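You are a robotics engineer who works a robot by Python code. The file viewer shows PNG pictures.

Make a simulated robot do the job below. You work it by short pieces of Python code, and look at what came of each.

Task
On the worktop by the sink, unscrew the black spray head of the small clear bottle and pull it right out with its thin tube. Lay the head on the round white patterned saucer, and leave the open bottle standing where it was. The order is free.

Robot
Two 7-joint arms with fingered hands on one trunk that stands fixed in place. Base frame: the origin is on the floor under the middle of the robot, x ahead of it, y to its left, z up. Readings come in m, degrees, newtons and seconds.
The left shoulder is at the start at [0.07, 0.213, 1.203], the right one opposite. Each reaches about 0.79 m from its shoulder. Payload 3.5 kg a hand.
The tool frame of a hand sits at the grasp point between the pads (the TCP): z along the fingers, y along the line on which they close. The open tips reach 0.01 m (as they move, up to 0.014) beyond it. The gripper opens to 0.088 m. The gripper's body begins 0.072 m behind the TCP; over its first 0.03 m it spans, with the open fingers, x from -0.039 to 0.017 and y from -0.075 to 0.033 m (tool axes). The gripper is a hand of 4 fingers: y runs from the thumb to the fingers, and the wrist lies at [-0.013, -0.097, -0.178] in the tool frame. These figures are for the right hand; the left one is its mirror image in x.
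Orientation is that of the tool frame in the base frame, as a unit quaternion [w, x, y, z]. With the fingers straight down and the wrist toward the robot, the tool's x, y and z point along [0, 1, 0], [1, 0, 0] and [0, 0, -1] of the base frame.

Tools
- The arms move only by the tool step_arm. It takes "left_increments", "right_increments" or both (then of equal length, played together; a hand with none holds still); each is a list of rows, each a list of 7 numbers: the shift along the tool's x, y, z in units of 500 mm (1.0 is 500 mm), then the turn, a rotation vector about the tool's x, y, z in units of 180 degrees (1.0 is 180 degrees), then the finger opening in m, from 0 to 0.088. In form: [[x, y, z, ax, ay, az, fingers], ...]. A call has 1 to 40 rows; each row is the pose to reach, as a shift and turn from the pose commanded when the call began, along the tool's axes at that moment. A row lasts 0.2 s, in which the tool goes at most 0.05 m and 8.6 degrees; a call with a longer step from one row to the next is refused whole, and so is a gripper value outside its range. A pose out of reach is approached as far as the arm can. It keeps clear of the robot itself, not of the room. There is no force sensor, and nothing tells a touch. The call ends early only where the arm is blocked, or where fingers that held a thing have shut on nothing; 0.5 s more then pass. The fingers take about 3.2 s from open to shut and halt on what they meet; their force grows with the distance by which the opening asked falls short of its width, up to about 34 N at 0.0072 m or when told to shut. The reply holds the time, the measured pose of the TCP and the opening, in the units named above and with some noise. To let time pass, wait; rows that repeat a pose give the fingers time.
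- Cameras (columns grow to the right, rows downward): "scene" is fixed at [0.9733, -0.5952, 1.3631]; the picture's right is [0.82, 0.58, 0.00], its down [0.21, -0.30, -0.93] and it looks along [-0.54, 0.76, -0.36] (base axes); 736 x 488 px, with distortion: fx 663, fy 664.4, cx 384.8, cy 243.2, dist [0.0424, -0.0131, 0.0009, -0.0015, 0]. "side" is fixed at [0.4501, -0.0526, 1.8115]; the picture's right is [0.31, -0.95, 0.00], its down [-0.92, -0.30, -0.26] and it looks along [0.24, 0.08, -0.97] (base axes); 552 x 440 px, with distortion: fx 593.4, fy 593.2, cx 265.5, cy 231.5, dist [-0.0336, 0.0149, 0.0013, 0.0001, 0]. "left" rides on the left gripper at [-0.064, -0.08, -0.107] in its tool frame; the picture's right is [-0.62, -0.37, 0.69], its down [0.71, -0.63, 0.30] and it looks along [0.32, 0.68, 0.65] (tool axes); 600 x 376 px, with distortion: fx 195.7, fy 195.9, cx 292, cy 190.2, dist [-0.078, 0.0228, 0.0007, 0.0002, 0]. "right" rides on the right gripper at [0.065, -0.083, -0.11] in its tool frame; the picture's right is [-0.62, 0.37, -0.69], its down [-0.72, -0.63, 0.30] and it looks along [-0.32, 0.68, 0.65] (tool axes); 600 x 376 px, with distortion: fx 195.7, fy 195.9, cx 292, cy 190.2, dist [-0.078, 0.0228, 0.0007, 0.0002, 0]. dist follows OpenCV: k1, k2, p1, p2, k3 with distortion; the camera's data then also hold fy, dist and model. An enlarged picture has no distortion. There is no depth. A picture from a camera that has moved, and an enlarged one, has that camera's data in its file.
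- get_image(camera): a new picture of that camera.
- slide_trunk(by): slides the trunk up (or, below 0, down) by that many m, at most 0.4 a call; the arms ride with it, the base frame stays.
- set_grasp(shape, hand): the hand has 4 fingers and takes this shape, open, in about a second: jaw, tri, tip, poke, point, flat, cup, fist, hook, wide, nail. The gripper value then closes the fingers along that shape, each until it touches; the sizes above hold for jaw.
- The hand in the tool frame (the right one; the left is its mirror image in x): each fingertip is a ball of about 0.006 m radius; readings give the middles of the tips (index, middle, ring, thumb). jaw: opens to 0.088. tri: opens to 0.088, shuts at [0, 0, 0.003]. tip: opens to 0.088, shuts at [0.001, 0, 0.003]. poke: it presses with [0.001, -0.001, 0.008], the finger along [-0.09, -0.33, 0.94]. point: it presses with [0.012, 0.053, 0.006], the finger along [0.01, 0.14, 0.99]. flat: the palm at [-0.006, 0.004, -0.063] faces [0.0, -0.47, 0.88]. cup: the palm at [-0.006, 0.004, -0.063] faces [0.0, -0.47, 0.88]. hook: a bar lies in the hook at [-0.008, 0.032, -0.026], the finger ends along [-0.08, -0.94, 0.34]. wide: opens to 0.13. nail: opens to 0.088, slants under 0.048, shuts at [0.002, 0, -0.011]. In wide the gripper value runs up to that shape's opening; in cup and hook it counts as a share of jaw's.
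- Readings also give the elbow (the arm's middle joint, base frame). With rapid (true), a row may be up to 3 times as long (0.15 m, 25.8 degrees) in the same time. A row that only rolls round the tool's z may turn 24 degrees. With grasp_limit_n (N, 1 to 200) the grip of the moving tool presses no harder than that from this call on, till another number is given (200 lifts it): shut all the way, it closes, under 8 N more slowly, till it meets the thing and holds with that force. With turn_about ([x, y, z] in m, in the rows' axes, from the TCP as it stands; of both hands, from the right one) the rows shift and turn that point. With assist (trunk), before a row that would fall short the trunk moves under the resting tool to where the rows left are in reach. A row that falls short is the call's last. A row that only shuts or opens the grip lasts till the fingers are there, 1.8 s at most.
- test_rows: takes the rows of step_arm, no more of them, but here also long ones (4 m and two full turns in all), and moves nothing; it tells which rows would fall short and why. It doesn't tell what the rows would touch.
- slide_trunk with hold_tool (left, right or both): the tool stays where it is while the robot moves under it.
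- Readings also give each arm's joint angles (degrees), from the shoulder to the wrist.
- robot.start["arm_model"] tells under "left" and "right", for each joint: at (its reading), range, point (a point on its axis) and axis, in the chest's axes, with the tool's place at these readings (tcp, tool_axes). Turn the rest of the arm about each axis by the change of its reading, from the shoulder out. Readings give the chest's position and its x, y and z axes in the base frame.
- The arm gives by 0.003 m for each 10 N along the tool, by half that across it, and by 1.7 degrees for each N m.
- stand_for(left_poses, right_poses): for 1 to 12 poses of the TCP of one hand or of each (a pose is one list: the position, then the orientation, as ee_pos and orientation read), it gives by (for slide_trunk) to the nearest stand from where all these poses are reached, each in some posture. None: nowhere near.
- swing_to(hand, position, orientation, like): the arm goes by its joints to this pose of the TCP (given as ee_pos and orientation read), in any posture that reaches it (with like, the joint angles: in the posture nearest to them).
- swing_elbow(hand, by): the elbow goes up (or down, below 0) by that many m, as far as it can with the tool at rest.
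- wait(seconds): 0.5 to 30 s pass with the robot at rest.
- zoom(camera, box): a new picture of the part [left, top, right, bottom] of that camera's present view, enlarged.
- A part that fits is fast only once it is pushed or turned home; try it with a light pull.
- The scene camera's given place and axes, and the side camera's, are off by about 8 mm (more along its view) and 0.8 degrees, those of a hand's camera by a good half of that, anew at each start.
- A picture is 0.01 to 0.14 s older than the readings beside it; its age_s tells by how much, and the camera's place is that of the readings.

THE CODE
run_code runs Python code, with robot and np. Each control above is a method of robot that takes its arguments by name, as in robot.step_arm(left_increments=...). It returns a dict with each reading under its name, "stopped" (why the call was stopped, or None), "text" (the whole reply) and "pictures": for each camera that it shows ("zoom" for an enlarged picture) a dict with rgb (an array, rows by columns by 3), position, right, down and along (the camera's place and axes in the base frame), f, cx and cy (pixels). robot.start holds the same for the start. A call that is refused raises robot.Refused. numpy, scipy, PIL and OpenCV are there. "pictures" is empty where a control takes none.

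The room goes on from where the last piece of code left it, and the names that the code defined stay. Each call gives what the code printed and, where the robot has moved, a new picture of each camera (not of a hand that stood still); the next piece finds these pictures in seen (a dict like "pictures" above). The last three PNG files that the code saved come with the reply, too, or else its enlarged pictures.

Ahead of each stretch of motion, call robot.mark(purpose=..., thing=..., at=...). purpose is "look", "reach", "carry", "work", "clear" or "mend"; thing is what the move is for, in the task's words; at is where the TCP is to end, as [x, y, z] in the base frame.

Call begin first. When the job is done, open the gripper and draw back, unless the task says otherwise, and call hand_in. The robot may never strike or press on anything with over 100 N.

Request:
begin()

```text
The code runs in /workdir/runs/start0.
clock: 0.0
left_ee_pos: [0.5241, 0.2041, 1.1742]
left_orientation: [-0.001, 0.707, 0.707, 0.0]
left_gripper_width: 0.0877
left_shape: jaw
left_fingertips: [[-0.0049, 0.0494, 0.0021], [0.0084, 0.0503, 0.0032], [0.0227, 0.0506, -0.0006], [-0.0001, -0.0495, 0.0011]]
left_joint angles: [155.8, 31.8, 40.0, 107.5, 51.2, -13.7, -20.4]
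left_elbow: [0.1948, 0.3542, 1.433]
right_ee_pos: [0.5138, -0.2281, 1.2413]
right_orientation: [-0.001, 0.707, 0.707, -0.001]
right_gripper_width: 0.0876
right_shape: jaw
right_fingertips: [[0.0052, 0.0489, 0.002], [-0.0093, 0.0503, 0.003], [-0.0229, 0.0497, 0.0], [0.0, -0.0499, 0.0012]]
right_joint angles: [163.2, 31.3, 38.4, 100.4, 54.7, -24.5, -27.1]
right_elbow: [0.1667, -0.3508, 1.4492]
trunk travel left (down, up): [-0.766, 0.074]
chest position: [0.0037, -0.0002, 1.2026]
chest axes: [[1.0, -0.0004, -0.0027], [0.0004, 1.0, 0.0], [0.0027, 0.0, 1.0]]
at 0 s; pictures: scene, right, left, side
```

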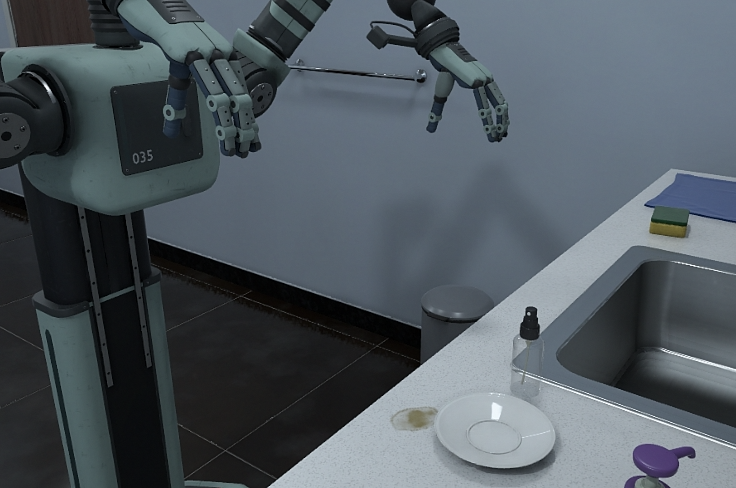

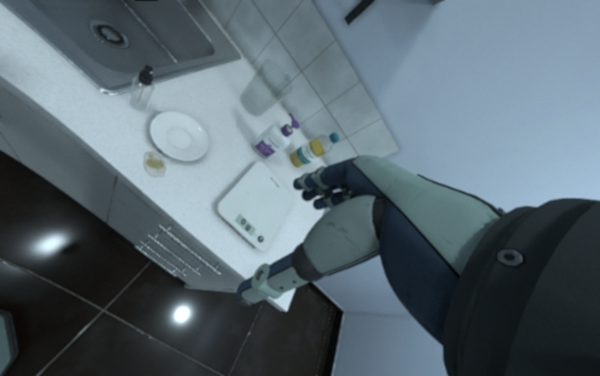

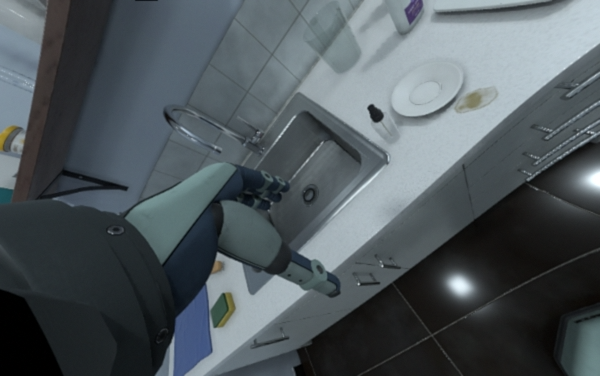

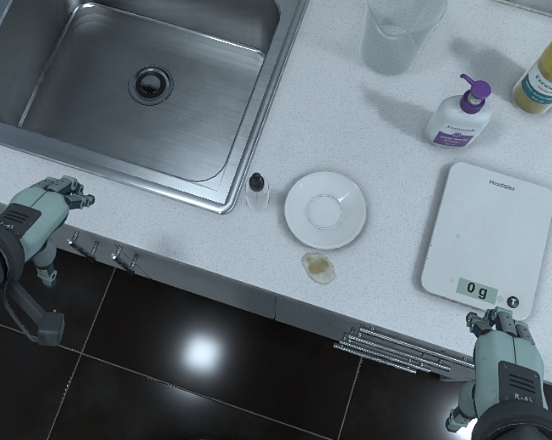

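```python
import json
print(robot.start.keys())
print(json.dumps(robot.start['arm_model'], default=lambda o: np.asarray(o).tolist()))
for k,p in robot.start['pictures'].items():
    print(k,{a:(b if a!='rgb' else b.shape) for a,b in p.items()})
z1=robot.zoom(camera='scene',box=[468,295,588,415])
z2=robot.zoom(camera='side',box=[215,150,305,230])
for z in (z1,z2):
    print({a:(b if a!='rgb' else b.shape) for a,b in z['pictures']['zoom'].items()})
```

```text
dict_keys(['stopped', 'text', 'clock', 'left_ee_pos', 'left_orientation', 'left_gripper_width', 'left_shape', 'left_fingertips', 'left_joint angles', 'left_elbow', 'right_ee_pos', 'right_orientation', 'right_gripper_width', 'right_shape', 'right_fingertips', 'right_joint angles', 'right_elbow', 'trunk travel left (down, up)', 'chest position', 'chest axes', 'pictures', 'arm_model'])
{"left": {"at": [155.8, 31.81, 39.98, 107.48, 51.23, -13.67, -20.43], "range": [[-66.0, 170.0], [-23.0, 147.0], [-147.0, 147.0], [2.0, 144.0], [-84.0, 84.0], [-115.0, 115.0], [-172.0, 172.0]], "point": [[0.0667, 0.1454, 0.0003], [0.0667, 0.2129, 0.0003], [0.0974, 0.2596, 0.069], [0.1931, 0.3527, 0.2293], [0.364, 0.212, 0.1984], [0.4193, 0.2179, 0.1522], [0.4526, 0.2179, 0.1084]], "axis": [[0.0, -1.0, 0.0], [-0.9133, 0.0, 0.4074], [-0.3462, -0.5272, -0.776], [0.4223, 0.6511, -0.6307], [0.5819, 0.3388, 0.7394], [0.2774, -0.9373, 0.2112], [-0.6054, 0.0001, 0.7959]], "slides": [false, false, false, false, false, false, false], "tcp": [0.5169, 0.2053, -0.0252], "tool_axes": [[0.0004, 1.0, 0.0001], [1.0, -0.0004, 0.0045], [0.0045, 0.0001, -1.0]]}, "right": {"at": [163.19, 31.33, 38.45, 100.45, 54.69, -24.49, -27.13], "range": [[-66.0, 170.0], [-23.0, 147.0], [-147.0, 147.0], [2.0, 144.0], [-84.0, 84.0], [-115.0, 115.0], [-172.0, 172.0]], "point":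 [[0.0667, -0.1454, 0.0003], [0.0667, -0.2129, 0.0003], [0.0884, -0.2589, 0.0728], [0.1634, -0.351, 0.2443], [0.3486, -0.2263, 0.2537], [0.4097, -0.24, 0.2175], [0.443, -0.24, 0.1737]], "axis": [[0.0, -1.0, 0.0], [0.958, 0.0, -0.2866], [0.2448, -0.52, 0.8183], [-0.479, 0.6689, 0.5684], [-0.3936, 0.4151, -0.8202], [-0.3634, -0.8898, -0.2759], [0.6053, -0.0004, -0.796]], "slides": [false, false, false, false, false, false, false], "tcp": [0.5073, -0.2275, 0.0401], "tool_axes": [[0.0005, 1.0, -0.0001], [1.0, -0.0005, 0.0044], [0.0044, -0.0001, -1.0]]}}
scene {'position': array([ 0.9733, -0.5952,  1.3631]), 'right': array([0.8166, 0.5772, 0.    ]), 'down': array([ 0.2095, -0.2964, -0.9318]), 'along': array([-0.5378,  0.761 , -0.3629]), 'f': 663.0, 'cx': 384.8, 'cy': 243.2, 'fy': 664.4, 'dist': array([ 0.0424, -0.0131,  0.0009, -0.0015,  0.    ]), 'model': 'radial', 'age_s': 0.06, 'rgb': (488, 736, 3)}
right {'position': array([ 0.4308, -0.1626,  1.3508]), 'right': array([ 0.368 , -0.6212,  0.6918]), 'down': array([-0.6319, -0.713 , -0.3039]), 'along': array([ 0.6822, -0.3253, -0.6549]), 'f': 195.7, 'cx': 292.0, 'cy': 190.2, 'fy': 195.9, 'dist': array([-0.078 ,  0.0228,  0.0007,  0.0002,  0.    ]), 'model': 'radial', 'age_s': 0.049, 'rgb': (376, 600, 3)}
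left {'position': array([0.443 , 0.1416, 1.2827]), 'right': array([-0.369 , -0.6194, -0.693 ]), 'down': array([-0.63  ,  0.7149, -0.3035]), 'along': array([ 0.6834,  0.3246, -0.654 ]), 'f': 195.7, 'cx': 292.0, 'cy': 190.2, 'fy': 195.9, 'dist': array([-0.078 ,  0.0228,  0.0007,  0.0002,  0.    ]), 'model': 'radial', 'age_s': 0.036, 'rgb': (376, 600, 3)}
side {'position': array([ 0.4501, -0.0526,  1.8115]), 'right': array([ 0.3133, -0.9497,  0.    ]), 'down': array([-0.9182, -0.3029, -0.2551]), 'along': array([ 0.2423,  0.0799, -0.9669]), 'f': 593.4, 'cx': 265.5, 'cy': 231.5, 'fy': 593.2, 'dist': array([-0.0336,  0.0149,  0.0013,  0.0001,  0.    ]), 'model': 'radial', 'age_s': 0.078, 'rgb': (440, 552, 3)}
{'position': array([ 0.9733, -0.5952,  1.3631]), 'right': array([0.8166, 0.5772, 0.    ]), 'down': array([ 0.2095, -0.2964, -0.9318]), 'along': array([-0.5378,  0.761 , -0.3629]), 'f': 2701.4, 'cx': -213.9, 'cy': -209.7, 'age_s': 0.06, 'rgb': (486, 736, 3)}
{'position': array([ 0.4501, -0.0526,  1.8115]), 'right': array([ 0.3133, -0.9497,  0.    ]), 'down': array([-0.9182, -0.3029, -0.2551]), 'along': array([ 0.2423,  0.0799, -0.9669]), 'f': 3281.3, 'cx': 306.3, 'cy': 451.3, 'age_s': 0.078, 'rgb': (443, 552, 3)}
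at 0 s; pictures: 002_zoom.png, 003_zoom.png
```

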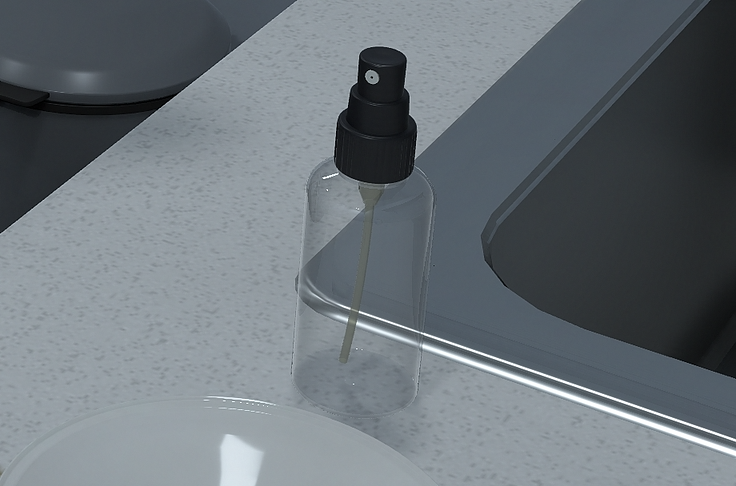

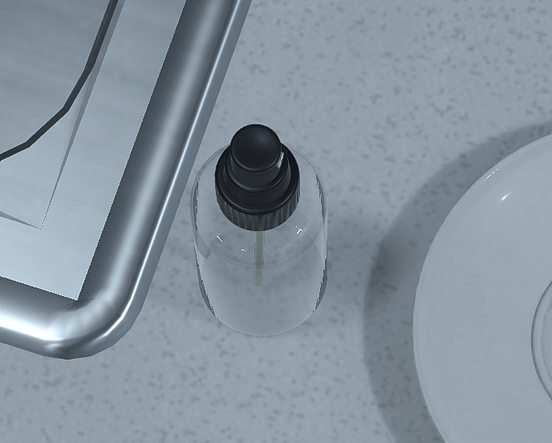

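```python
import cv2
from PIL import Image
from scipy.spatial.transform import Rotation as Rot
Zs=z1['pictures']['zoom']; Zd=z2['pictures']['zoom']
def ray(p,u,v):
    f=p['f']; fy=p.get('fy',f)
    if 'dist' in p and p['dist'] is not None:
        K=np.array([[f,0,p['cx']],[0,fy,p['cy']],[0,0,1.]])
        x,y=cv2.undistortPoints(np.array([[[u,v]]],float),K,np.array(p['dist'],float))[0,0]
    else:
        x=(u-p['cx'])/f; y=(v-p['cy'])/fy
    d=np.array(p['along'])+x*np.array(p['right'])+y*np.array(p['down'])
    return np.array(p['position'],float),d/np.linalg.norm(d)
def proj(p,X):
    X=np.atleast_2d(X)-np.array(p['position'])
    c=np.stack([X@p['right'],X@p['down'],X@p['along']],1)
    f=p['f']; fy=p.get('fy',f)
    K=np.array([[f,0,p['cx']],[0,fy,p['cy']],[0,0,1.]])
    d=np.array(p['dist'],float) if 'dist' in p else np.zeros(5)
    return cv2.projectPoints(c,np.zeros(3),np.zeros(3),K,d)[0][:,0]
def tri(rs):
    A=np.zeros((3,3));b=np.zeros(3)
    for o,d in rs:
        M=np.eye(3)-np.outer(d,d);A+=M;b+=M@o
    X=np.linalg.solve(A,b)
    return X,[float(np.linalg.norm(np.cross(X-o,d))) for o,d in rs]
def onz(p,u,v,z):
    o,d=ray(p,u,v); return o+d*(z-o[2])/d[2]
np.set_printoptions(precision=4,suppress=True,linewidth=150)
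print(tri([ray(Zs,383,57),ray(Zd,255,147)]))
print(tri([ray(Zs,356,380),ray(Zd,262,276)]))
Zr=robot.zoom(camera='right',box=[110,55,220,175])['pictures']['zoom']
Zl=robot.zoom(camera='left',box=[355,50,475,150])['pictures']['zoom']
Zd2=robot.zoom(camera='side',box=[220,150,380,290])['pictures']['zoom']
```

```text
(array([0.7203, 0.0503, 1.0213]), [3.594936744494269e-05, 3.5949367444687e-05])
(array([0.7204, 0.0501, 0.916 ]), [0.0006493603122522132, 0.0006493603122523092])
at 0 s; pictures: 004_zoom.png, 005_zoom.png, 006_zoom.png
```

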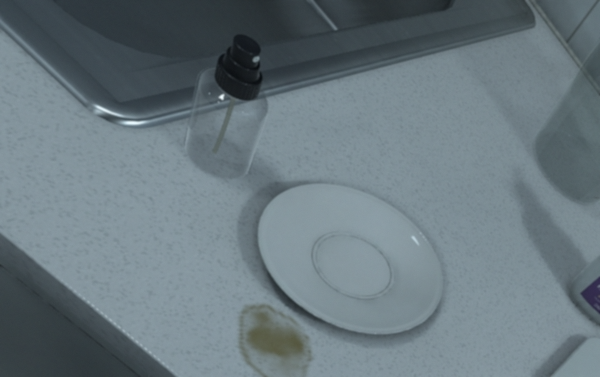

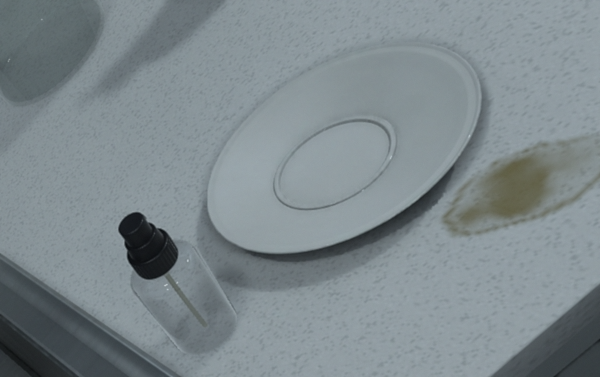

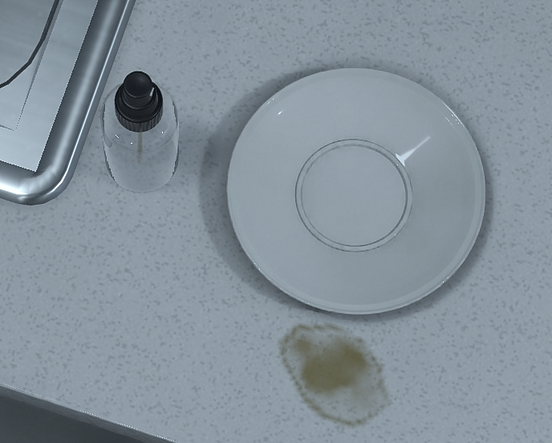

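```python
top=[ray(Zs,383,57),ray(Zd,255,147),ray(Zr,247,43),ray(Zl,131,222)]
print(tri(top)); print(tri(top[2:]))
tube=[ray(Zs,344,361),ray(Zd,259,285),ray(Zr,215,151),ray(Zl,206,325)]
print(tri(tube)); print(tri(tube[2:])); print(tri(tube[:2]))
S=robot.start
sc=[ray(S['pictures']['scene'],495,437),ray(Zd2,354,195),ray(Zr,352,265),ray(Zl,335,163)]
print(tri(sc)); print(tri(sc[2:])); print(tri(sc[:2]))
def qR(q): return Rot.from_quat([q[1],q[2],q[3],q[0]]).as_matrix()
def Rq(R):
    q=Rot.from_matrix(R).as_quat(); return [q[3],q[0],q[1],q[2]]
for h in ('left','right'):
    T=np.array(S[h+'_ee_pos'])+np.array(S[h+'_fingertips'])@qR(S[h+'_orientation']).T
    print(h,T); print(proj(S['pictures']['scene'],T)); print(proj(S['pictures']['side'],T))
ZA=robot.zoom(camera='scene',box=[410,50,530,150])['pictures']['zoom']
ZB=robot.zoom(camera='scene',box=[140,30,290,170])['pictures']['zoom']
ZC=robot.zoom(camera='side',box=[0,170,130,300])['pictures']['zoom']
def mark(p,pts,name,r=3,lines=None):
    im=np.ascontiguousarray(p['rgb']).copy()
    for u,v in proj(p,np.array(pts)):
        if abs(u)<5000 and abs(v)<5000: cv2.circle(im,(int(round(u)),int(round(v))),r,(255,0,0),-1)
    Image.fromarray(im).save(name)
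def tips(S,h): return np.array(S[h+'_ee_pos'])+np.array(S[h+'_fingertips'])@qR(S[h+'_orientation']).T
mark(ZA,tips(S,'left'),'a.png');mark(ZB,tips(S,'right'),'b.png');mark(ZC,tips(S,'left'),'c.png')
```

```text
(array([0.7172, 0.0563, 1.0122]), [0.005297432913557468, 0.007761819348834643, 0.005749095442631275, 0.0039163151969105765])
(array([0.7168, 0.0583, 1.0064]), [0.0018011072184220098, 0.0018011072184218099])
(array([0.7125, 0.0561, 0.9104]), [0.005628526162778337, 0.008367579570195592, 0.007096065952911297, 0.004201993344334761])
(array([0.7134, 0.0584, 0.9015]), [0.0030224736631646273, 0.0030224736631647656])
(array([0.7162, 0.0496, 0.9211]), [0.0008540003104848476, 0.0008540003104849506])
(array([ 0.7296, -0.051 ,  0.907 ]), [0.006803073734195373, 0.009716356775275851, 0.009169003942120288, 0.004538619224876036])
(array([ 0.7308, -0.0508,  0.8961]), [0.004023936055562142, 0.004023936055561989])
(array([ 0.7338, -0.0568,  0.9201]), [0.0006637140266473804, 0.0006637140266473491])
left [[0.5735 0.1992 1.172 ]
 [0.5744 0.2125 1.1709]
 [0.5747 0.2268 1.1748]
 [0.4746 0.204  1.1732]]
[[483.3677 137.5771]
 [488.485  136.7165]
 [493.6453 132.1319]
 [422.7162 127.5791]]
[[ 88.0587 208.1726]
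 [ 77.8502 204.236 ]
 [ 65.3216 199.2209]
 [ 48.8582 289.0717]]
right [[ 0.5627 -0.2229  1.2392]
 [ 0.5641 -0.2374  1.2382]
 [ 0.5635 -0.251   1.2412]
 [ 0.4639 -0.2281  1.2402]]
[[238.8726 145.0534]
 [226.7758 149.7924]
 [212.8167 149.1852]
 [156.8554 130.2598]]
[[470.8102 329.7495]
 [485.4364 333.1869]
 [500.2613 337.9705]
 [451.7783 434.4486]]
at 0 s; pictures: a.png, b.png, c.png
```

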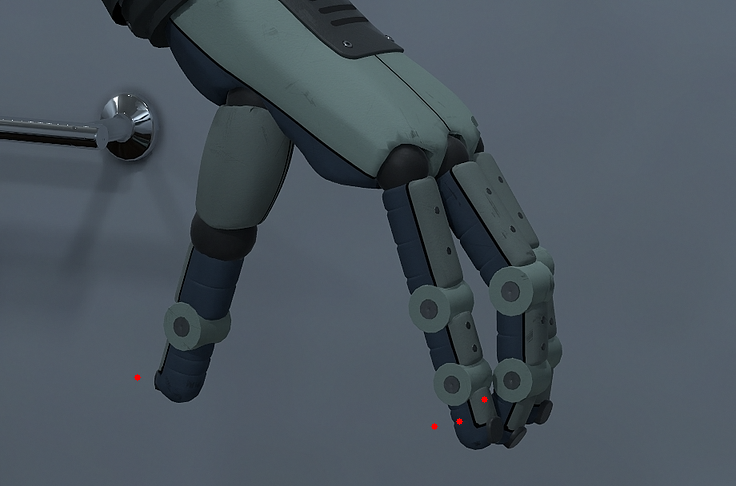

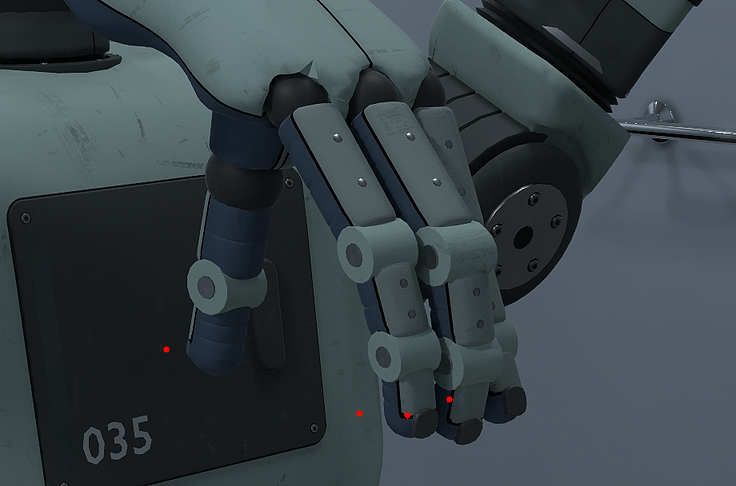

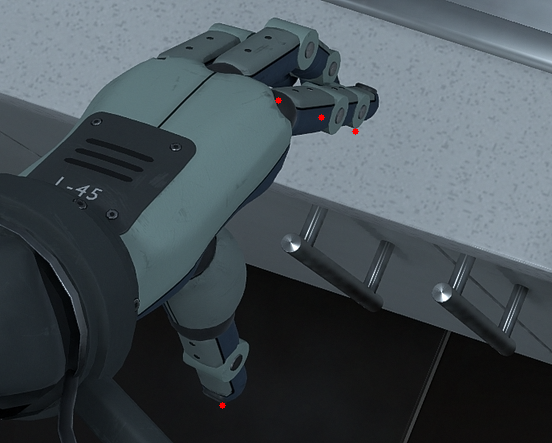

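```python
ZD=robot.zoom(camera='side',box=[420,300,552,440])['pictures']['zoom']
ZE=robot.zoom(camera='right',box=[200,150,420,320])['pictures']['zoom']
ZF=robot.zoom(camera='left',box=[190,150,410,320])['pictures']['zoom']
mark(ZD,tips(S,'right'),'a.png');mark(ZE,tips(S,'right'),'b.png');mark(ZF,tips(S,'left'),'c.png')
for Z,h in ((ZD,'right'),(ZE,'right'),(ZF,'left')): print(proj(Z,tips(S,h)))
```

```text
[[279.1599  93.6592]
 [325.4549 104.5829]
 [372.463  119.762 ]
 [220.2874 423.2232]]
[[278.7156  73.1772]
 [297.3422  94.9938]
 [319.2113 114.7142]
 [175.0075 298.6587]]
[[265.1927  70.5829]
 [248.2494  91.7801]
 [223.0878 111.2587]
 [375.1022 299.4019]]
at 0 s; pictures: a.png, b.png, c.png
```

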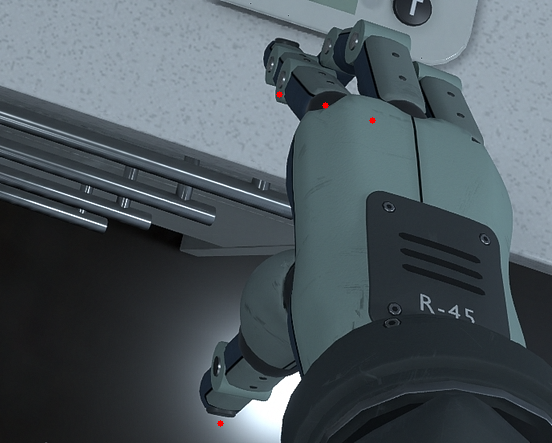

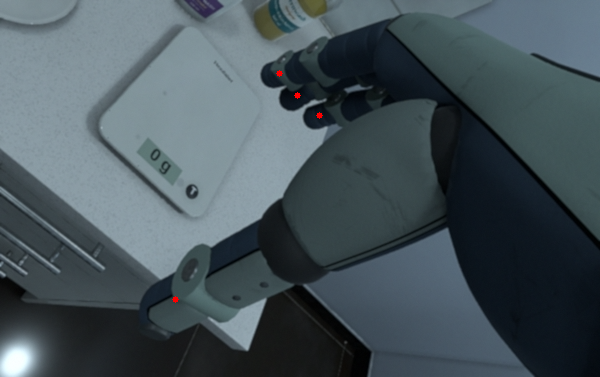

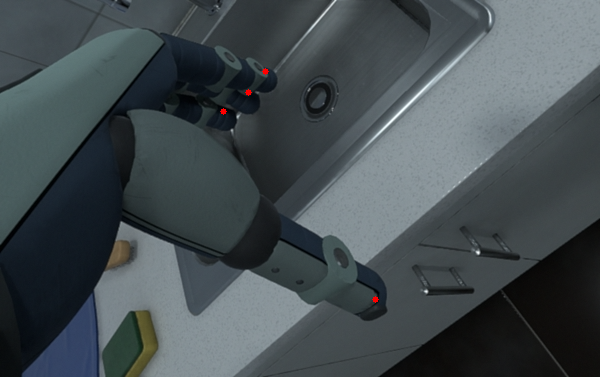

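```python
def rect(p,c,half,z,res=0.0005):
    n=int(2*half/res)
    g=(np.arange(n)-(n-1)/2)*res
    X,Y=np.meshgrid(c[0]+g,c[1]+g,indexing='ij')
    P=np.stack([X.ravel(),Y.ravel(),np.full(X.size,z)],1)-p['position']
    d=P@p['along'];u=P@p['right']/d*p['f']+p['cx'];v=P@p['down']/d*p['f']+p['cy']
    return cv2.remap(np.ascontiguousarray(p['rgb']),u.reshape(n,n).astype('f4'),v.reshape(n,n).astype('f4'),cv2.INTER_LINEAR,borderMode=cv2.BORDER_REPLICATE)
def zoomat(cam,p,X,w):
    u,v=proj(p,X)[0]; H,W=p['rgb'].shape[:2]; h=w*H/W
    if not(0<u<W and 0<v<H): return None
    l=np.clip(u-w/2,0,W-w);t=np.clip(v-h/2,0,H-h)
    return robot.zoom(camera=cam,box=[int(l),int(t),int(l+w),int(t+h)])['pictures']['zoom']
cs=[(0.645,0.06),(0.82,-0.02),(0.70,-0.16),(0.635,0.17),(0.66,-0.065),(0.90,-0.02),(0.80,-0.13),(0.64,0.36)]
patch={}
for c in cs:
    for cam,w in (('side',92),('scene',150),('left',100),('right',100)):
        patch[c,cam]=zoomat(cam,S['pictures'][cam],[c[0],c[1],0.9],w)
def hp(im):
    g=cv2.cvtColor(im,cv2.COLOR_RGB2GRAY).astype('f4'); return np.clip(cv2.GaussianBlur(g,(0,0),1.2)-cv2.GaussianBlur(g,(0,0),6),-6,6)
plan=[]
for c in cs:
    if patch[c,'side'] is None: continue
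    t=hp(rect(patch[c,'side'],c,0.018,0.9))
    ob=[('side',patch[c,'side'],proj(patch[c,'side'],[c[0],c[1],.9])[0])]
    for cam in ('scene','left','right'):
        p=patch[c,cam]
        if p is None: continue
        im=hp(rect(p,c,0.07,0.9))
        r=cv2.matchTemplate(im,t,cv2.TM_CCOEFF_NORMED); r[~np.isfinite(r)]=0
        i,j=np.unravel_index(r.argmax(),r.shape); d=(np.array([i,j])-(r.shape[0]-1)/2)*0.0005
        print(c,cam,d,round(float(r.max()),2))
        if r.max()>0.42: ob.append((cam,p,proj(p,[c[0]+d[0],c[1]+d[1],.9])[0]))
    if len(ob)>1: plan.append(ob)
Image.fromarray(np.hstack([rect(patch[cs[4],k],cs[4],0.05,0.9) for k in ('side','scene','left','right')])).save('a.png')
```

```text
(0.645, 0.06) scene [-0.012   0.0195] 0.94
(0.645, 0.06) left [-0.006  0.008] 0.91
(0.645, 0.06) right [-0.0155  0.0035] 0.95
(0.82, -0.02) scene [-0.0125  0.018 ] 0.74
(0.82, -0.02) left [-0.0095  0.0105] 0.58
(0.82, -0.02) right [-0.017  0.001] 0.43
(0.7, -0.16) left [-0.0065  0.013 ] 0.9
(0.7, -0.16) right [-0.017   0.0015] 0.95
(0.635, 0.17) scene [-0.0105  0.019 ] 0.85
(0.635, 0.17) left [-0.006  0.006] 0.93
(0.635, 0.17) right [-0.0145  0.0045] 0.95
(0.66, -0.065) scene [-0.015   0.0195] 0.58
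(0.66, -0.065) left [-0.0055  0.01  ] 0.88
(0.66, -0.065) right [-0.016   0.0025] 0.87
(0.9, -0.02) left [-0.0115  0.011 ] 0.85
(0.9, -0.02) right [-0.018  0.   ] 0.89
(0.8, -0.13) left [-0.009   0.0135] 0.71
(0.8, -0.13) right [-0.0175  0.001 ] 0.89
(0.64, 0.36) scene [ 0.0395 -0.0435] 0.34
(0.64, 0.36) left [ 0.048  -0.0485] 0.31
at 0 s; pictures: a.png
```

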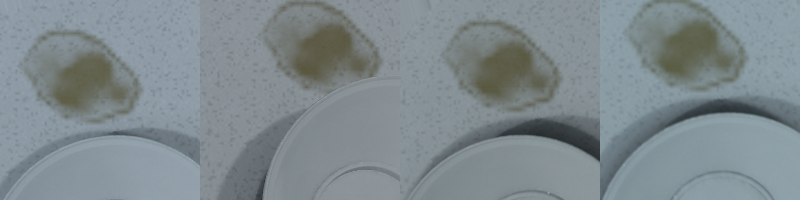

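```python
from scipy.optimize import least_squares
CAMS=['scene','side','left','right']
def corr(p,e):
    R=np.stack([p['right'],p['down'],p['along']],1)
    q=dict(p); q['position']=np.array(p['position'])+R@e[:3]
    R2=R@Rot.from_rotvec(e[3:]).as_matrix()
    q['right'],q['down'],q['along']=R2.T
    return q
def pj(p,X):
    P=np.asarray(X)-p['position'];d=P@p['along']
    return np.array([P@p['right']/d*p['f']+p['cx'],P@p['down']/d*p['f']+p['cy']]),d
TL,TR=tips(S,'left'),tips(S,'right')
known=[('scene',ZA,(181,384),TL[3],.0012),('scene',ZA,(474,430),TL[0],.0012),('scene',ZA,(501,427),TL[1],.002),
('scene',ZB,(218,350),TR[3],.0012),('scene',ZB,(408,414),TR[2],.0012),('scene',ZB,(455,418),TR[1],.0012),('scene',ZB,(500,400),TR[0],.0012),
('side',ZC,(364,104),TL[0],.0012),('side',ZC,(228,381),TL[3],.0015),('side',ZD,(281,60),TR[0],.0015),('side',ZD,(220,392),TR[3],.0015),
('right',ZE,(273,75),TR[0],.001),('right',ZE,(292,97),TR[1],.001),('right',ZE,(315,117),TR[2],.001),
('left',ZF,(265,79),TL[0],.001),('left',ZF,(248,101),TL[1],.001),('left',ZF,(224,119),TL[2],.001)]
free=[[('scene',Zs,(383,57)),('side',Zd,(255,147)),('right',Zr,(247,43)),('left',Zl,(131,222))],
[('scene',Zs,(344,361)),('side',Zd,(259,285)),('right',Zr,(215,151)),('left',Zl,(206,325))],
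[('side',Zd2,(354,195)),('right',Zr,(352,265)),('left',Zl,(335,163))]]
def ba():
    def res(x):
        E={c:x[6*i:6*i+6] for i,c in enumerate(CAMS)};r=[]
        for c in CAMS:
            k=1 if c in('scene','side') else .6
            r+=list(E[c][:3]/(k*np.array([.005,.005,.009])))+list(E[c][3:]/(k*np.radians(.55)))
        def add(c,p,uv,X,s):
            w,d=pj(corr(p,E[c]),X); r.extend((w-uv)*d/p['f']/s)
        for c,p,uv,X,s in known: add(c,p,uv,X,s)
        z=x[24];k=25
        for ob in plan:
            for c,p,uv in ob: add(c,p,uv,[x[k],x[k+1],z],.0004)
            k+=2
        for ob in free:
            for c,p,uv in ob: add(c,p,uv,x[k:k+3],.0006)
            k+=3
        return np.array(r)
    x0=[0]*24+[.9]
    for ob in plan: x0+=list(onz(ob[0][1],*ob[0][2],.9)[:2])
    for ob in free: x0+=list(tri([ray(p,*uv) for c,p,uv in ob])[0])
    s=least_squares(res,np.array(x0,float),x_scale=.01,loss='soft_l1')
    C=np.sqrt(np.diag(np.linalg.inv(s.jac.T@s.jac)))
    return s,C
s,C=ba();x=s.x
E={c:x[6*i:6*i+6] for i,c in enumerate(CAMS)}
for c in CAMS: print(c,E[c][:3],np.degrees(E[c][3:]))
print('z',x[24],C[24],'cost',s.cost,len(s.fun),np.abs(s.fun).max())
print(x[25+2*len(plan):].reshape(-1,3),C[25+2*len(plan):].reshape(-1,3))
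```

```text
scene [-0.005   0.0026 -0.0067] [ 0.1901 -0.4742 -0.1122]
side [ 0.0003  0.0053 -0.0011] [-0.3334 -0.1364  0.1804]
left [-0.0003 -0.0017 -0.0136] [ 0.6716  0.3261 -0.0205]
right [0.0012 0.001  0.003 ] [0.5999 0.4473 0.0548]
z 0.9101472405917609 0.0013486590493908465 cost 20.816898628863164 130 2.5200055828852057
[[ 0.7104  0.0486  1.019 ]
 [ 0.7064  0.0482  0.9175]
 [ 0.7211 -0.0584  0.9169]] [[0.0011 0.0008 0.0011]
 [0.0013 0.0009 0.0014]
 [0.0018 0.0009 0.0018]]
at 0 s; pictures: none, as the robot has not moved
```

```python
ZT=x[24]; B=np.array([0.7104,0.0486]); SA=np.array([0.7211,-0.0584,0.9169])
def zm(cam,box): return corr(robot.zoom(camera=cam,box=[int(b) for b in box])['pictures']['zoom'],E[cam])
def ring(c,r,z,n=60):
    a=np.linspace(0,2*np.pi,n); return np.stack([c[0]+r*np.cos(a),c[1]+r*np.sin(a),np.full(n,z)],1)
def draw(p,curves,name,pts=[],up=1,gam=1):
    im=(255*(p['rgb']/255.)**gam).astype('u1'); im=cv2.resize(im,None,fx=up,fy=up,interpolation=cv2.INTER_CUBIC)
    for cu in curves:
        uv=(proj(p,cu)+.5)*up-.5
        cv2.polylines(im,[np.round(uv*16).astype('i4')],False,(255,60,0),1,cv2.LINE_AA,4)
    for P in pts:
        u,v=(proj(p,P)[0]+.5)*up-.5
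        if abs(u)<9000 and abs(v)<9000: cv2.circle(im,(int(round(u)),int(round(v))),3,(0,255,0),-1)
    if name: Image.fromarray(im).save(name)
    return im
cZs=corr(Zs,E['scene'])
model=[ring(B,.0068,1.019),ring(B,.0085,1.007),ring(B,.0115,0.998),ring(B,.0115,0.984),ring(B,.0187,0.973),ring(B,.0187,ZT+.002)]
draw(cZs,model,'a.png',up=2,gam=.6)
Zs3=zm('scene',[420,370,580,480])
cZd2=corr(Zd2,E['side'])
print(np.linalg.norm(onz(cZd2,227,191,.928)-onz(cZd2,486,191,.928)),onz(cZd2,356.5,191,.928))
sm=[ring(SA,.064,.928),ring(SA,.029,.917)]
draw(Zs3,sm,'b.png');draw(cZd2,sm+model,'c.png')
print('edge',onz(cZd2,0,385,ZT),onz(cZd2,175,441,ZT))
cs_=corr(S['pictures']['side'],E['side'])
for n,uv,z in (('scale fl',(421,288),ZT+.02),('scale bl',(452,163),ZT+.02),('soap',(455,135),ZT),('cup',(388,50),ZT),('sink corner',(230,212),ZT)): print(n,onz(cs_,*uv,z))
```

```text
0.12721465987188904 [ 0.7217 -0.0593  0.928 ]
edge [0.5786 0.0777 0.9101] [ 0.579  -0.0121  0.9101]
scale fl [ 0.6492 -0.2301  0.9301]
scale bl [ 0.8584 -0.2275  0.9301]
soap [ 0.9172 -0.2247  0.9101]
cup [ 1.0349 -0.0791  0.9101]
sink corner [0.6777 0.0836 0.9101]
at 0 s; pictures: a.png, b.png, c.png
```

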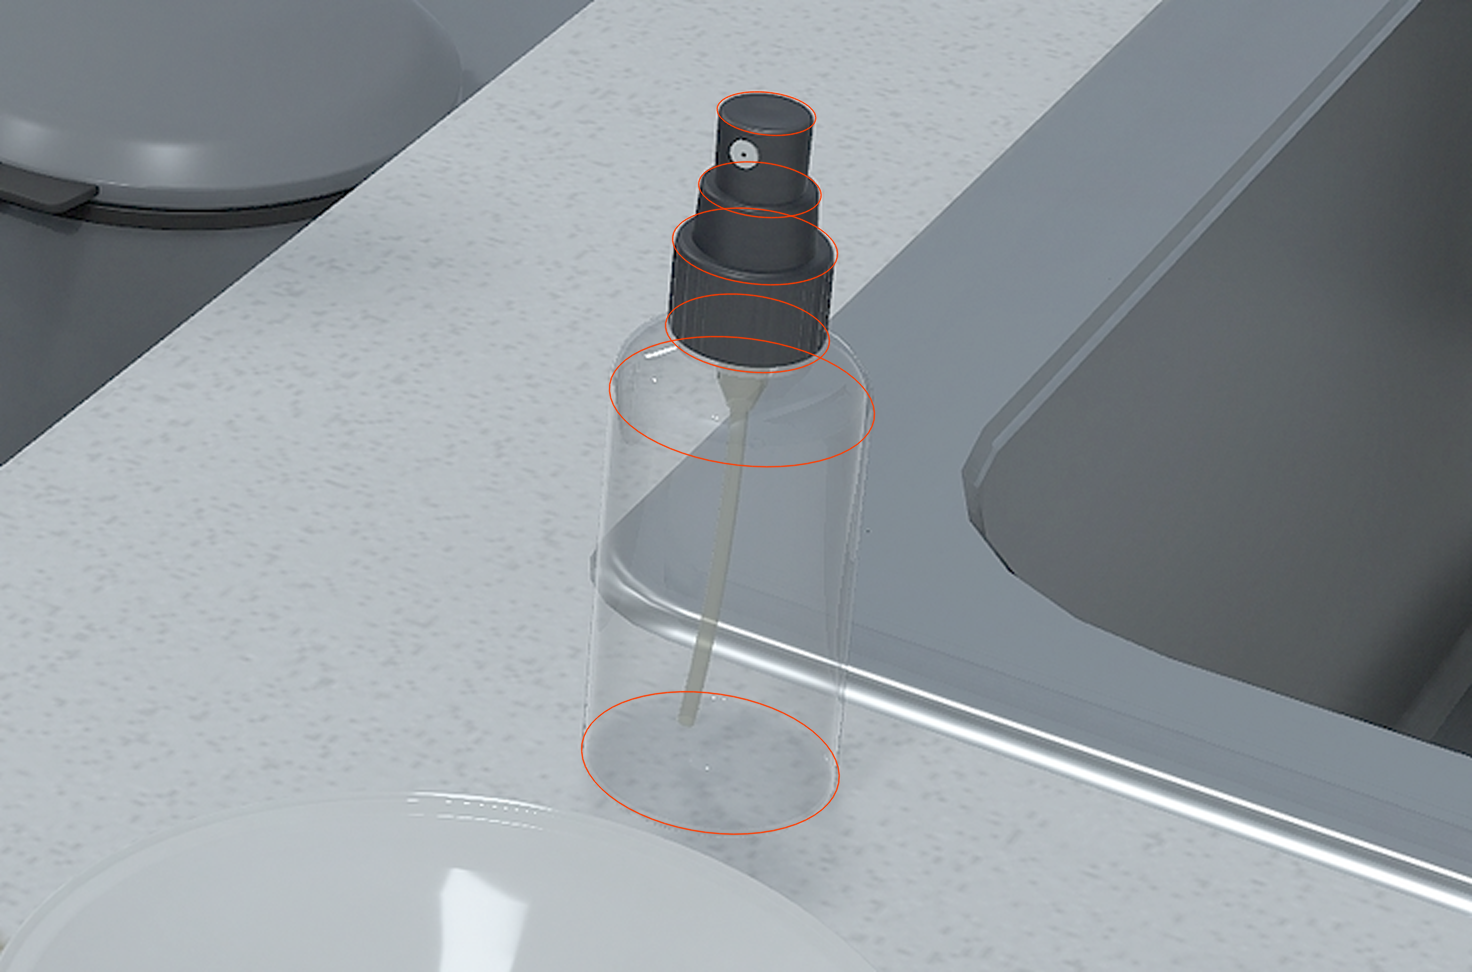

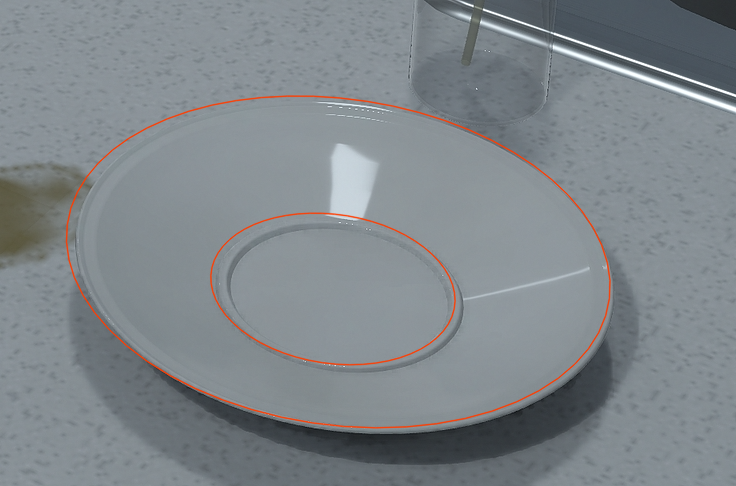

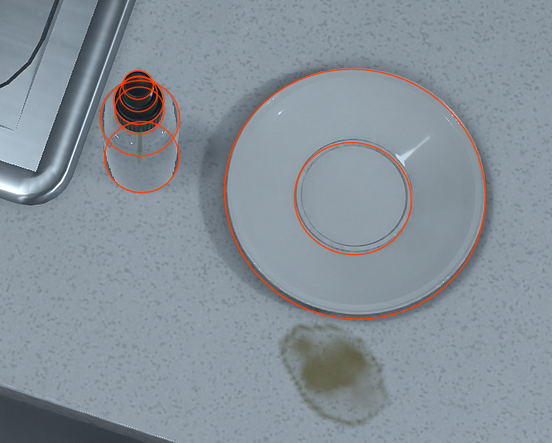

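```python
SA=np.array([0.7232,-0.0583,0.9155])
AM=S['arm_model']; CH0=np.array(S['chest position']); CHR=np.array(S['chest axes']).T
def rv(a,t):
    a=a/np.linalg.norm(a);K=np.array([[0,-a[2],a[1]],[a[2],0,-a[0]],[-a[1],a[0],0]]);return np.eye(3)+np.sin(t)*K+(1-np.cos(t))*K@K
AMn={h:{k:np.array(v,float) for k,v in AM[h].items()} for h in AM}
def fk(h,q,cz=CH0[2],full=False):
    m=AMn[h];R=CHR.copy();t=np.array([CH0[0],CH0[1],cz]);P=[];A=[]
    for i in range(7):
        p=m['point'][i];a=m['axis'][i]
        P.append(R@p+t);A.append(R@a)
        Ri=rv(a,np.radians(q[i]-m['at'][i]))
        t=t+R@(p-Ri@p);R=R@Ri
    o=(R@m['tcp']+t,R@m['tool_axes'].T)
    return o+(np.array(P),np.array(A)) if full else o
def ik(h,p,R,q0,cz=CH0[2],it=60,marg=3):
    m=AMn[h];lo=m['range'][:,0]+marg;hi=m['range'][:,1]-marg;lo[3]=12;q=np.array(q0,float)
    for _ in range(it):
        pp,RR,P,A=fk(h,q,cz,True)
        e=np.r_[p-pp,0.2*cv2.Rodrigues(R@RR.T)[0].ravel()]
        if np.linalg.norm(e)<2e-4: break
        J=np.r_[np.cross(A,pp-P).T,0.2*A.T]
        w=np.ones(7)
        for k in range(2):
            Jw=J*w; d=Jw.T@np.linalg.solve(Jw@Jw.T+2e-4*np.eye(6),e)
            w[((q<=lo)&(d<0))|((q>=hi)&(d>0))]=0
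        d=np.degrees(d); d*=min(1,20/np.abs(d).max())
        q=np.clip(q+d,lo,hi)
    return q,np.linalg.norm(e)
for h in AM:
    pp,RR,P,A=fk(h,S[h+'_joint angles'],full=True); print(pp,S[h+'_ee_pos'],np.linalg.norm(P[3]-P[1]),np.linalg.norm(P[4]-P[3]),np.linalg.norm(P[5]-P[4]),RR.T@(P[5]-pp),RR.T@(P[6]-pp))
Rz=lambda a:rv(np.array([0,0,1.]),np.radians(a)); Ry=lambda a:rv(np.array([0,1.,0]),np.radians(a)); Rx=lambda a:rv(np.array([1.,0,0]),np.radians(a))
def grip(h,head,phi):
    # fingers point along heading `head`, tilted phi from straight down, index side up
    s=1 if h=='right' else -1
    z=np.array([np.sin(np.radians(phi)),0,-np.cos(np.radians(phi))]);y=np.array([0,-s,0.]);return Rz(head)@np.stack([np.cross(y,z),y,z],1)
seeds=[[80,10,0,50,0,0,0],[155,31,40,100,50,-15,-20],[60,30,60,60,0,0,-60],[60,30,-60,60,0,0,60]]
import time;t0=time.time()
for h in('right','left'):
  for phi in (30,45,60,80):
    for cz in (1.05,1.2):
        ok=[a for a in range(-130,131,10) if any(ik(h,np.r_[B,0.992],grip(h,a,phi),s_,cz,it=30)[1]<1e-3 for s_ in seeds[:3])]
        print(h,phi,cz,(min(ok),max(ok),len(ok)) if ok else None)
print(time.time()-t0)
```

```text
[0.5205 0.2045 1.176 ] [0.5241, 0.2041, 1.1742] 0.2965848494231926 0.22351363927114526 0.0723006069861708 [ 0.0126 -0.0968 -0.1778] [ 0.0126 -0.0637 -0.1339]
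[ 0.5112 -0.2282  1.2414] [0.5138, -0.2281, 1.2413] 0.29657871145281933 0.22346756262346645 0.07232826871860852 [-0.0126 -0.0968 -0.1778] [-0.0125 -0.0637 -0.1339]
right 30 1.05 (60, 100, 5)
right 30 1.2 (40, 100, 7)
right 45 1.05 (20, 100, 9)
right 45 1.2 (20, 100, 9)
right 60 1.05 (10, 100, 10)
right 60 1.2 (10, 90, 9)
right 80 1.05 (10, 100, 10)
right 80 1.2 (10, 90, 9)
left 30 1.05 (-110, -30, 9)
left 30 1.2 (-110, -10, 11)
left 45 1.05 (-100, 0, 11)
left 45 1.2 (-100, 0, 11)
left 60 1.05 (-100, 10, 12)
left 60 1.2 (-100, 10, 12)
left 80 1.05 (-100, 10, 12)
left 80 1.2 (-90, 0, 10)
4.988651275634766
at 0 s; pictures: none, as the robot has not moved
```

```python
robot.mark(purpose='reach',thing='black spray head',at=[0.7104,0.0486,0.992])
r=robot.set_grasp(shape='tri',hand='right')
print(r['text'])
ZB2=zm('scene',[140,30,290,170])
ZE2=zm('right',[200,130,420,320])
```

```text
clock: 0.9
left_ee_pos: [0.5238, 0.2045, 1.1746]
left_orientation: [-0.001, 0.707, 0.707, 0.0]
left_gripper_width: 0.0877
left_shape: jaw
left_fingertips: [[-0.0049, 0.0494, 0.0021], [0.0084, 0.0503, 0.0032], [0.0227, 0.0506, -0.0006], [-0.0001, -0.0495, 0.0011]]
left_joint angles: [155.8, 31.8, 40.0, 107.4, 51.3, -13.8, -20.5]
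left_elbow: [0.1948, 0.3542, 1.433]
right_ee_pos: [0.5137, -0.2277, 1.2416]
right_orientation: [-0.001, 0.707, 0.708, -0.001]
right_gripper_width: 0.0864
right_shape: tri
right_fingertips: [[0.0069, 0.0489, 0.0021], [-0.0066, 0.0497, 0.0031], [-0.021, -0.0059, -0.0437], [0.0, -0.0499, 0.0012]]
right_joint angles: [163.2, 31.2, 38.5, 100.3, 54.7, -24.6, -27.2]
right_elbow: [0.1667, -0.3508, 1.4492]
trunk travel left (down, up): [-0.766, 0.074]
chest position: [0.0036, -0.0002, 1.2026]
chest axes: [[1.0, 0.0001, -0.0027], [-0.0001, 1.0, 0.0], [0.0027, 0.0, 1.0]]
at 1 s; pictures: scene, side, 043_zoom.png, 044_zoom.png
```

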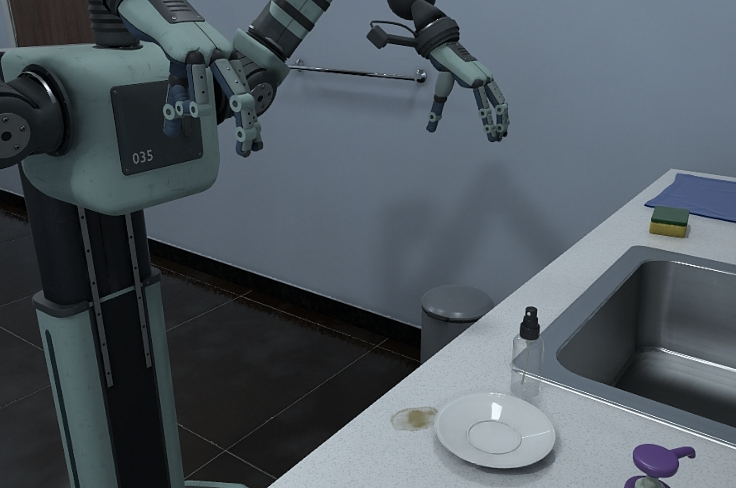

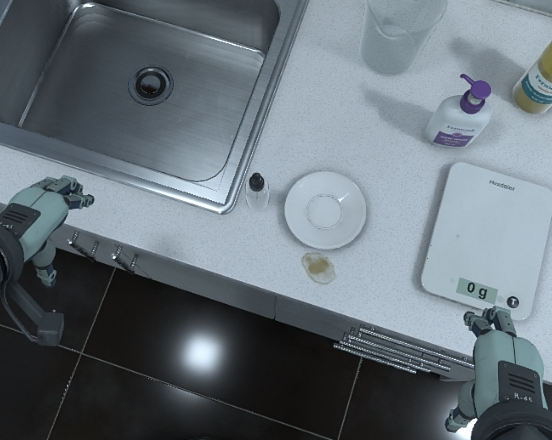

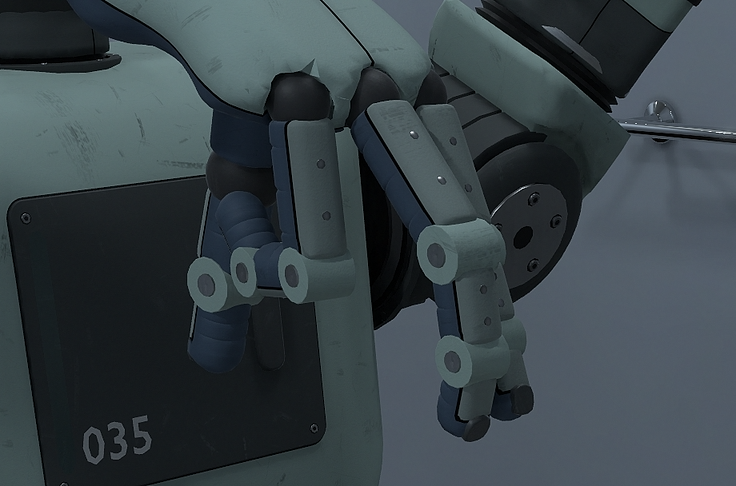

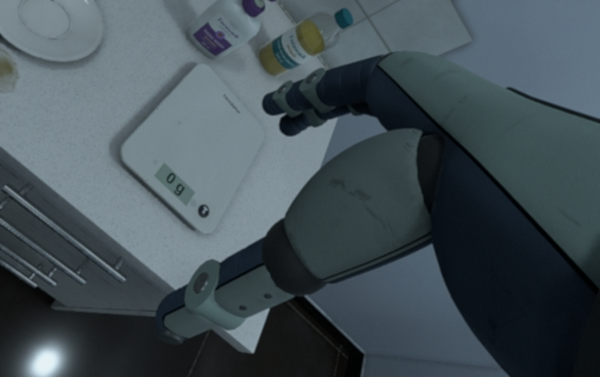

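```python
pR=np.array(r['right_ee_pos']);RR=qR(r['right_orientation'])
def onx(p,uv,xv,pp=pR,R=RR):
    o,d=ray(p,*uv);o=R.T@(o-pp);d=R.T@d;return o+d*(xv-o[0])/d[0]
for n,uv,xv in (('rPIP',(291,274),-.036),('rDIP',(242,271),-.031),('rMCP',(298,103),-.031),('mPIP',(436,254),-.019),('mDIP',(452,362),-.015),('mMCP',(380,95),-.012),('tIP',(205,285),-.008),('tMCP',(243,178),0)): print(n,onx(ZB2,uv,xv))
def chain(pts,rs,n=4):
    o=[]
    for i in range(len(pts)-1):
        for t in np.linspace(0,1,n): o.append(np.r_[(1-t)*np.array(pts[i])+t*np.array(pts[i+1]),(1-t)*rs[i]+t*rs[i+1]])
    return o
def handS(h,w):
    g=w/2+.006;o=[]
    for xt,xk in((.007,.008),(-.007,-.012)):
        o+=chain([(xt,g,.003),(xt,g+.003+(.05-g)*.3,-.011),((xt+xk)/2,.047-(.05-g)*.25,-.033),(xk,.022,-.067)],[.0062,.008,.0095,.01])
    o+=chain([(-.021,-.006,-.044),(-.024,0,-.029),(-.027,.018,-.026),(-.03,.02,-.066)],[.0062,.008,.0095,.01])
    o+=chain([(0,-g,.002),(0,-g-(.05-g)*.35+.003,-.017),(0,-.04,-.046),(0,-.032,-.085)],[.007,.0095,.011,.017])
    for xk in(.003,-.025): o+=chain([(xk,.012,-.076),(xk,-.035,-.108)],[.015,.022])
    o+=chain([(-.0125,-.055,-.122),(-.0126,-.097,-.178)],[.036,.036])
    o+=chain([(.068,-.09,-.117),(.0,-.064,-.134)],[.022,.012])
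    o=np.array(o)
    if h=='left': o[:,0]*=-1
    return o
def handW(h,p,R,w):
    o=handS(h,w);o[:,:3]=o[:,:3]@R.T+p;return o
def gap(A,Bb): 
    d=np.linalg.norm(A[:,None,:3]-Bb[None,:,:3],axis=2)-A[:,None,3]-Bb[None,:,3];return round(float(d.min()),4),[int(i) for i in np.unravel_index(d.argmin(),d.shape)]
Zh=zm('scene',[330,0,560,150])
im=Zh['rgb'].copy()
for s_ in handW('left',np.array(r['left_ee_pos']),qR(r['left_orientation']),.088):
    uv,d=pj(Zh,s_[:3]);cv2.circle(im,tuple(int(a) for a in uv),int(s_[3]/d*Zh['f']),(255,80,0),1)
Image.fromarray(im).save('a.png')
for hl,pl in((-85,70),(-90,70),(-95,70),(-90,65),(-90,75)):
    L=handW('left',np.r_[B,.945],grip('left',hl,pl),.036)
    print(hl,pl,'low',(L[:,2]-L[:,3]).min().round(4),'ring-bottle',(np.linalg.norm(L[24:36,:2]-B,axis=1)-L[24:36,3]-.0185).min().round(4),[gap(L,handW('right',np.r_[B,.994],grip('right',a,45),.04)) for a in(15,25,60,100)],ik('left',np.r_[B,.945],grip('left',hl,pl),seeds[1],1.12))
for cz in (1.15,1.12):
  q=seeds[1]
  for a in (60,30,20,17,14,11,60,95,100,103,106):
    q,e=ik('right',np.r_[B,.992]-.003*grip('right',a,45)[:,2],grip('right',a,45),q,cz);print(cz,a,q.round(0),round(e,4))
for H in(110,125,140,155):
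    print(H,ik('right',np.array([.712,-.046,.929]),grip('right',H,-45),seeds[1],1.12))
P_=lambda p,R:[float(a) for a in list(p)+Rq(R)]
print(robot.stand_for(left_poses=[P_(np.r_[B,.945],grip('left',-90,70))],right_poses=[P_(np.r_[B,.993],grip('right',a,45)) for a in (18,60,102)]+[P_(np.r_[B,1.09],grip('right',100,45)),P_([.712,-.046,.929],grip('right',135,-45))])['text'])
```

```text
rPIP [-0.036   0.0286 -0.0314]
rDIP [-0.031   0.0046 -0.0289]
rMCP [-0.031   0.0307 -0.0686]
mPIP [-0.019   0.0582 -0.0365]
mDIP [-0.015   0.0563 -0.0111]
mMCP [-0.012   0.036  -0.0691]
tIP [-0.008  -0.041  -0.0176]
tMCP [ 0.     -0.0316 -0.0441]
-85 70 low 0.919 ring-bottle 0.0084 [(-0.0024, [60, 56]), (0.0155, [60, 56]), (0.0246, [41, 36]), (0.0196, [3, 12])] (array([ 88.6307,  25.8133,  60.1413,  57.1752, -13.9592, -14.3206,  -0.6591]), np.float64(1.358392351398488e-05))
-90 70 low 0.919 ring-bottle 0.0084 [(0.0064, [60, 56]), (0.0246, [60, 56]), (0.0246, [41, 36]), (0.0188, [5, 12])] (array([ 86.3017,  23.678 ,  62.6562,  49.4723, -14.0607, -24.0947,  -2.1051]), np.float64(3.9194982990602305e-05))
-95 70 low 0.919 ring-bottle 0.0084 [(0.0155, [60, 56]), (0.027, [42, 36]), (0.0244, [1, 12]), (0.018, [5, 12])] (array([ 83.5881,  20.1707,  65.7661,  39.3677, -13.7141, -34.9828,  -3.6582]), np.float64(0.00015596147250164855))
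-90 65 low 0.922 ring-bottle 0.0094 [(-0.0044, [60, 56]), (0.014, [60, 56]), (0.0224, [41, 36]), (0.0172, [5, 12])] (array([ 89.6619,  23.6702,  60.4995,  51.8077,  -9.6473, -22.4825,  -4.2488]), np.float64(1.567202561700651e-05))
-90 75 low 0.9161 ring-bottle 0.007 [(0.0173, [60, 56]), (0.0301, [41, 36]), (0.0252, [0, 12]), (0.02, [3, 12])] (array([ 82.7772,  23.1484,  64.9974,  46.4767, -18.5232, -25.9306,   0.3386]), np.float64(9.751987898562882e-05))
1.15 60 [108.  -0.  53.  63.  32.  13.  26.] 0.0
1.15 30 [ 98. -20.  71.  30.  63.  29.  34.] 0.0001
1.15 20 [ 86. -20. 112.  24.  46.  70.  -0.] 0.0001
1.15 17 [ 83. -20. 117.  26.  35.  77. -10.] 0.0002
1.15 14 [ 78. -20. 119.  30.  12.  83. -31.] 0.0002
1.15 11 [ 77. -20. 119.  31.   7.  86. -34.] 0.0058
1.15 60 [ 66.   3. 136.  62.  32.  56. -55.] 0.0
1.15 95 [ 85.  -4. 144.  12.  51.  12. -90.] 0.0009
1.15 100 [ 85.  -3. 144.  12.  53.  10. -93.] 0.0109
1.15 103 [ 91.  -6.  67.  13.  22. -43. -30.] 0.0002
1.15 106 [ 90.  -6.  50.  12.   0. -48.  -8.] 0.0024
1.12 60 [112.  -0.  54.  63.  34.  11.  27.] 0.0
1.12 30 [101. -20.  75.  28.  65.  29.  31.] 0.0002
1.12 20 [ 89. -20. 116.  24.  48.  72.  -2.] 0.0001
1.12 17 [ 86. -20. 120.  26.  37.  79. -12.] 0.0002
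1.12 14 [ 81. -20. 122.  31.  15.  85. -31.] 0.0002
1.12 11 [ 80. -20. 121.  32.   7.  88. -36.] 0.0056
1.12 60 [ 67.   0. 142.  63.  34.  61. -60.] 0.0
1.12 95 [ 88.  -4. 144.  12.  53.  13. -88.] 0.0015
1.12 100 [ 88.  -3. 144.  12.  55.  11. -91.] 0.0114
1.12 103 [ 94.  -6.  67.  13.  24. -44. -30.] 0.0001
1.12 106 [ 93.  -6.  49.  12.   0. -50.  -6.] 0.0015
110 (array([  90.0974,  -20.    ,   88.4192,   12.    ,   50.7031,   41.3938, -108.6151]), np.float64(0.0003523876170783595))
125 (array([111.3475, -17.7943,  25.6405,  53.8612,  37.5868,   1.84  , -53.9008]), np.float64(4.1966742684558944e-05))
140 (array([115.3046,  -7.869 ,  28.4945,  66.2282,  22.9387,   8.8835, -67.5337]), np.float64(8.313988059168667e-06))
155 (array([115.4447,   0.687 ,  28.7684,  70.3821,   7.5161,   7.0156, -84.5876]), np.float64(7.496094378003077e-05))
by: None
at 1 s; pictures: scene, side, a.png
```

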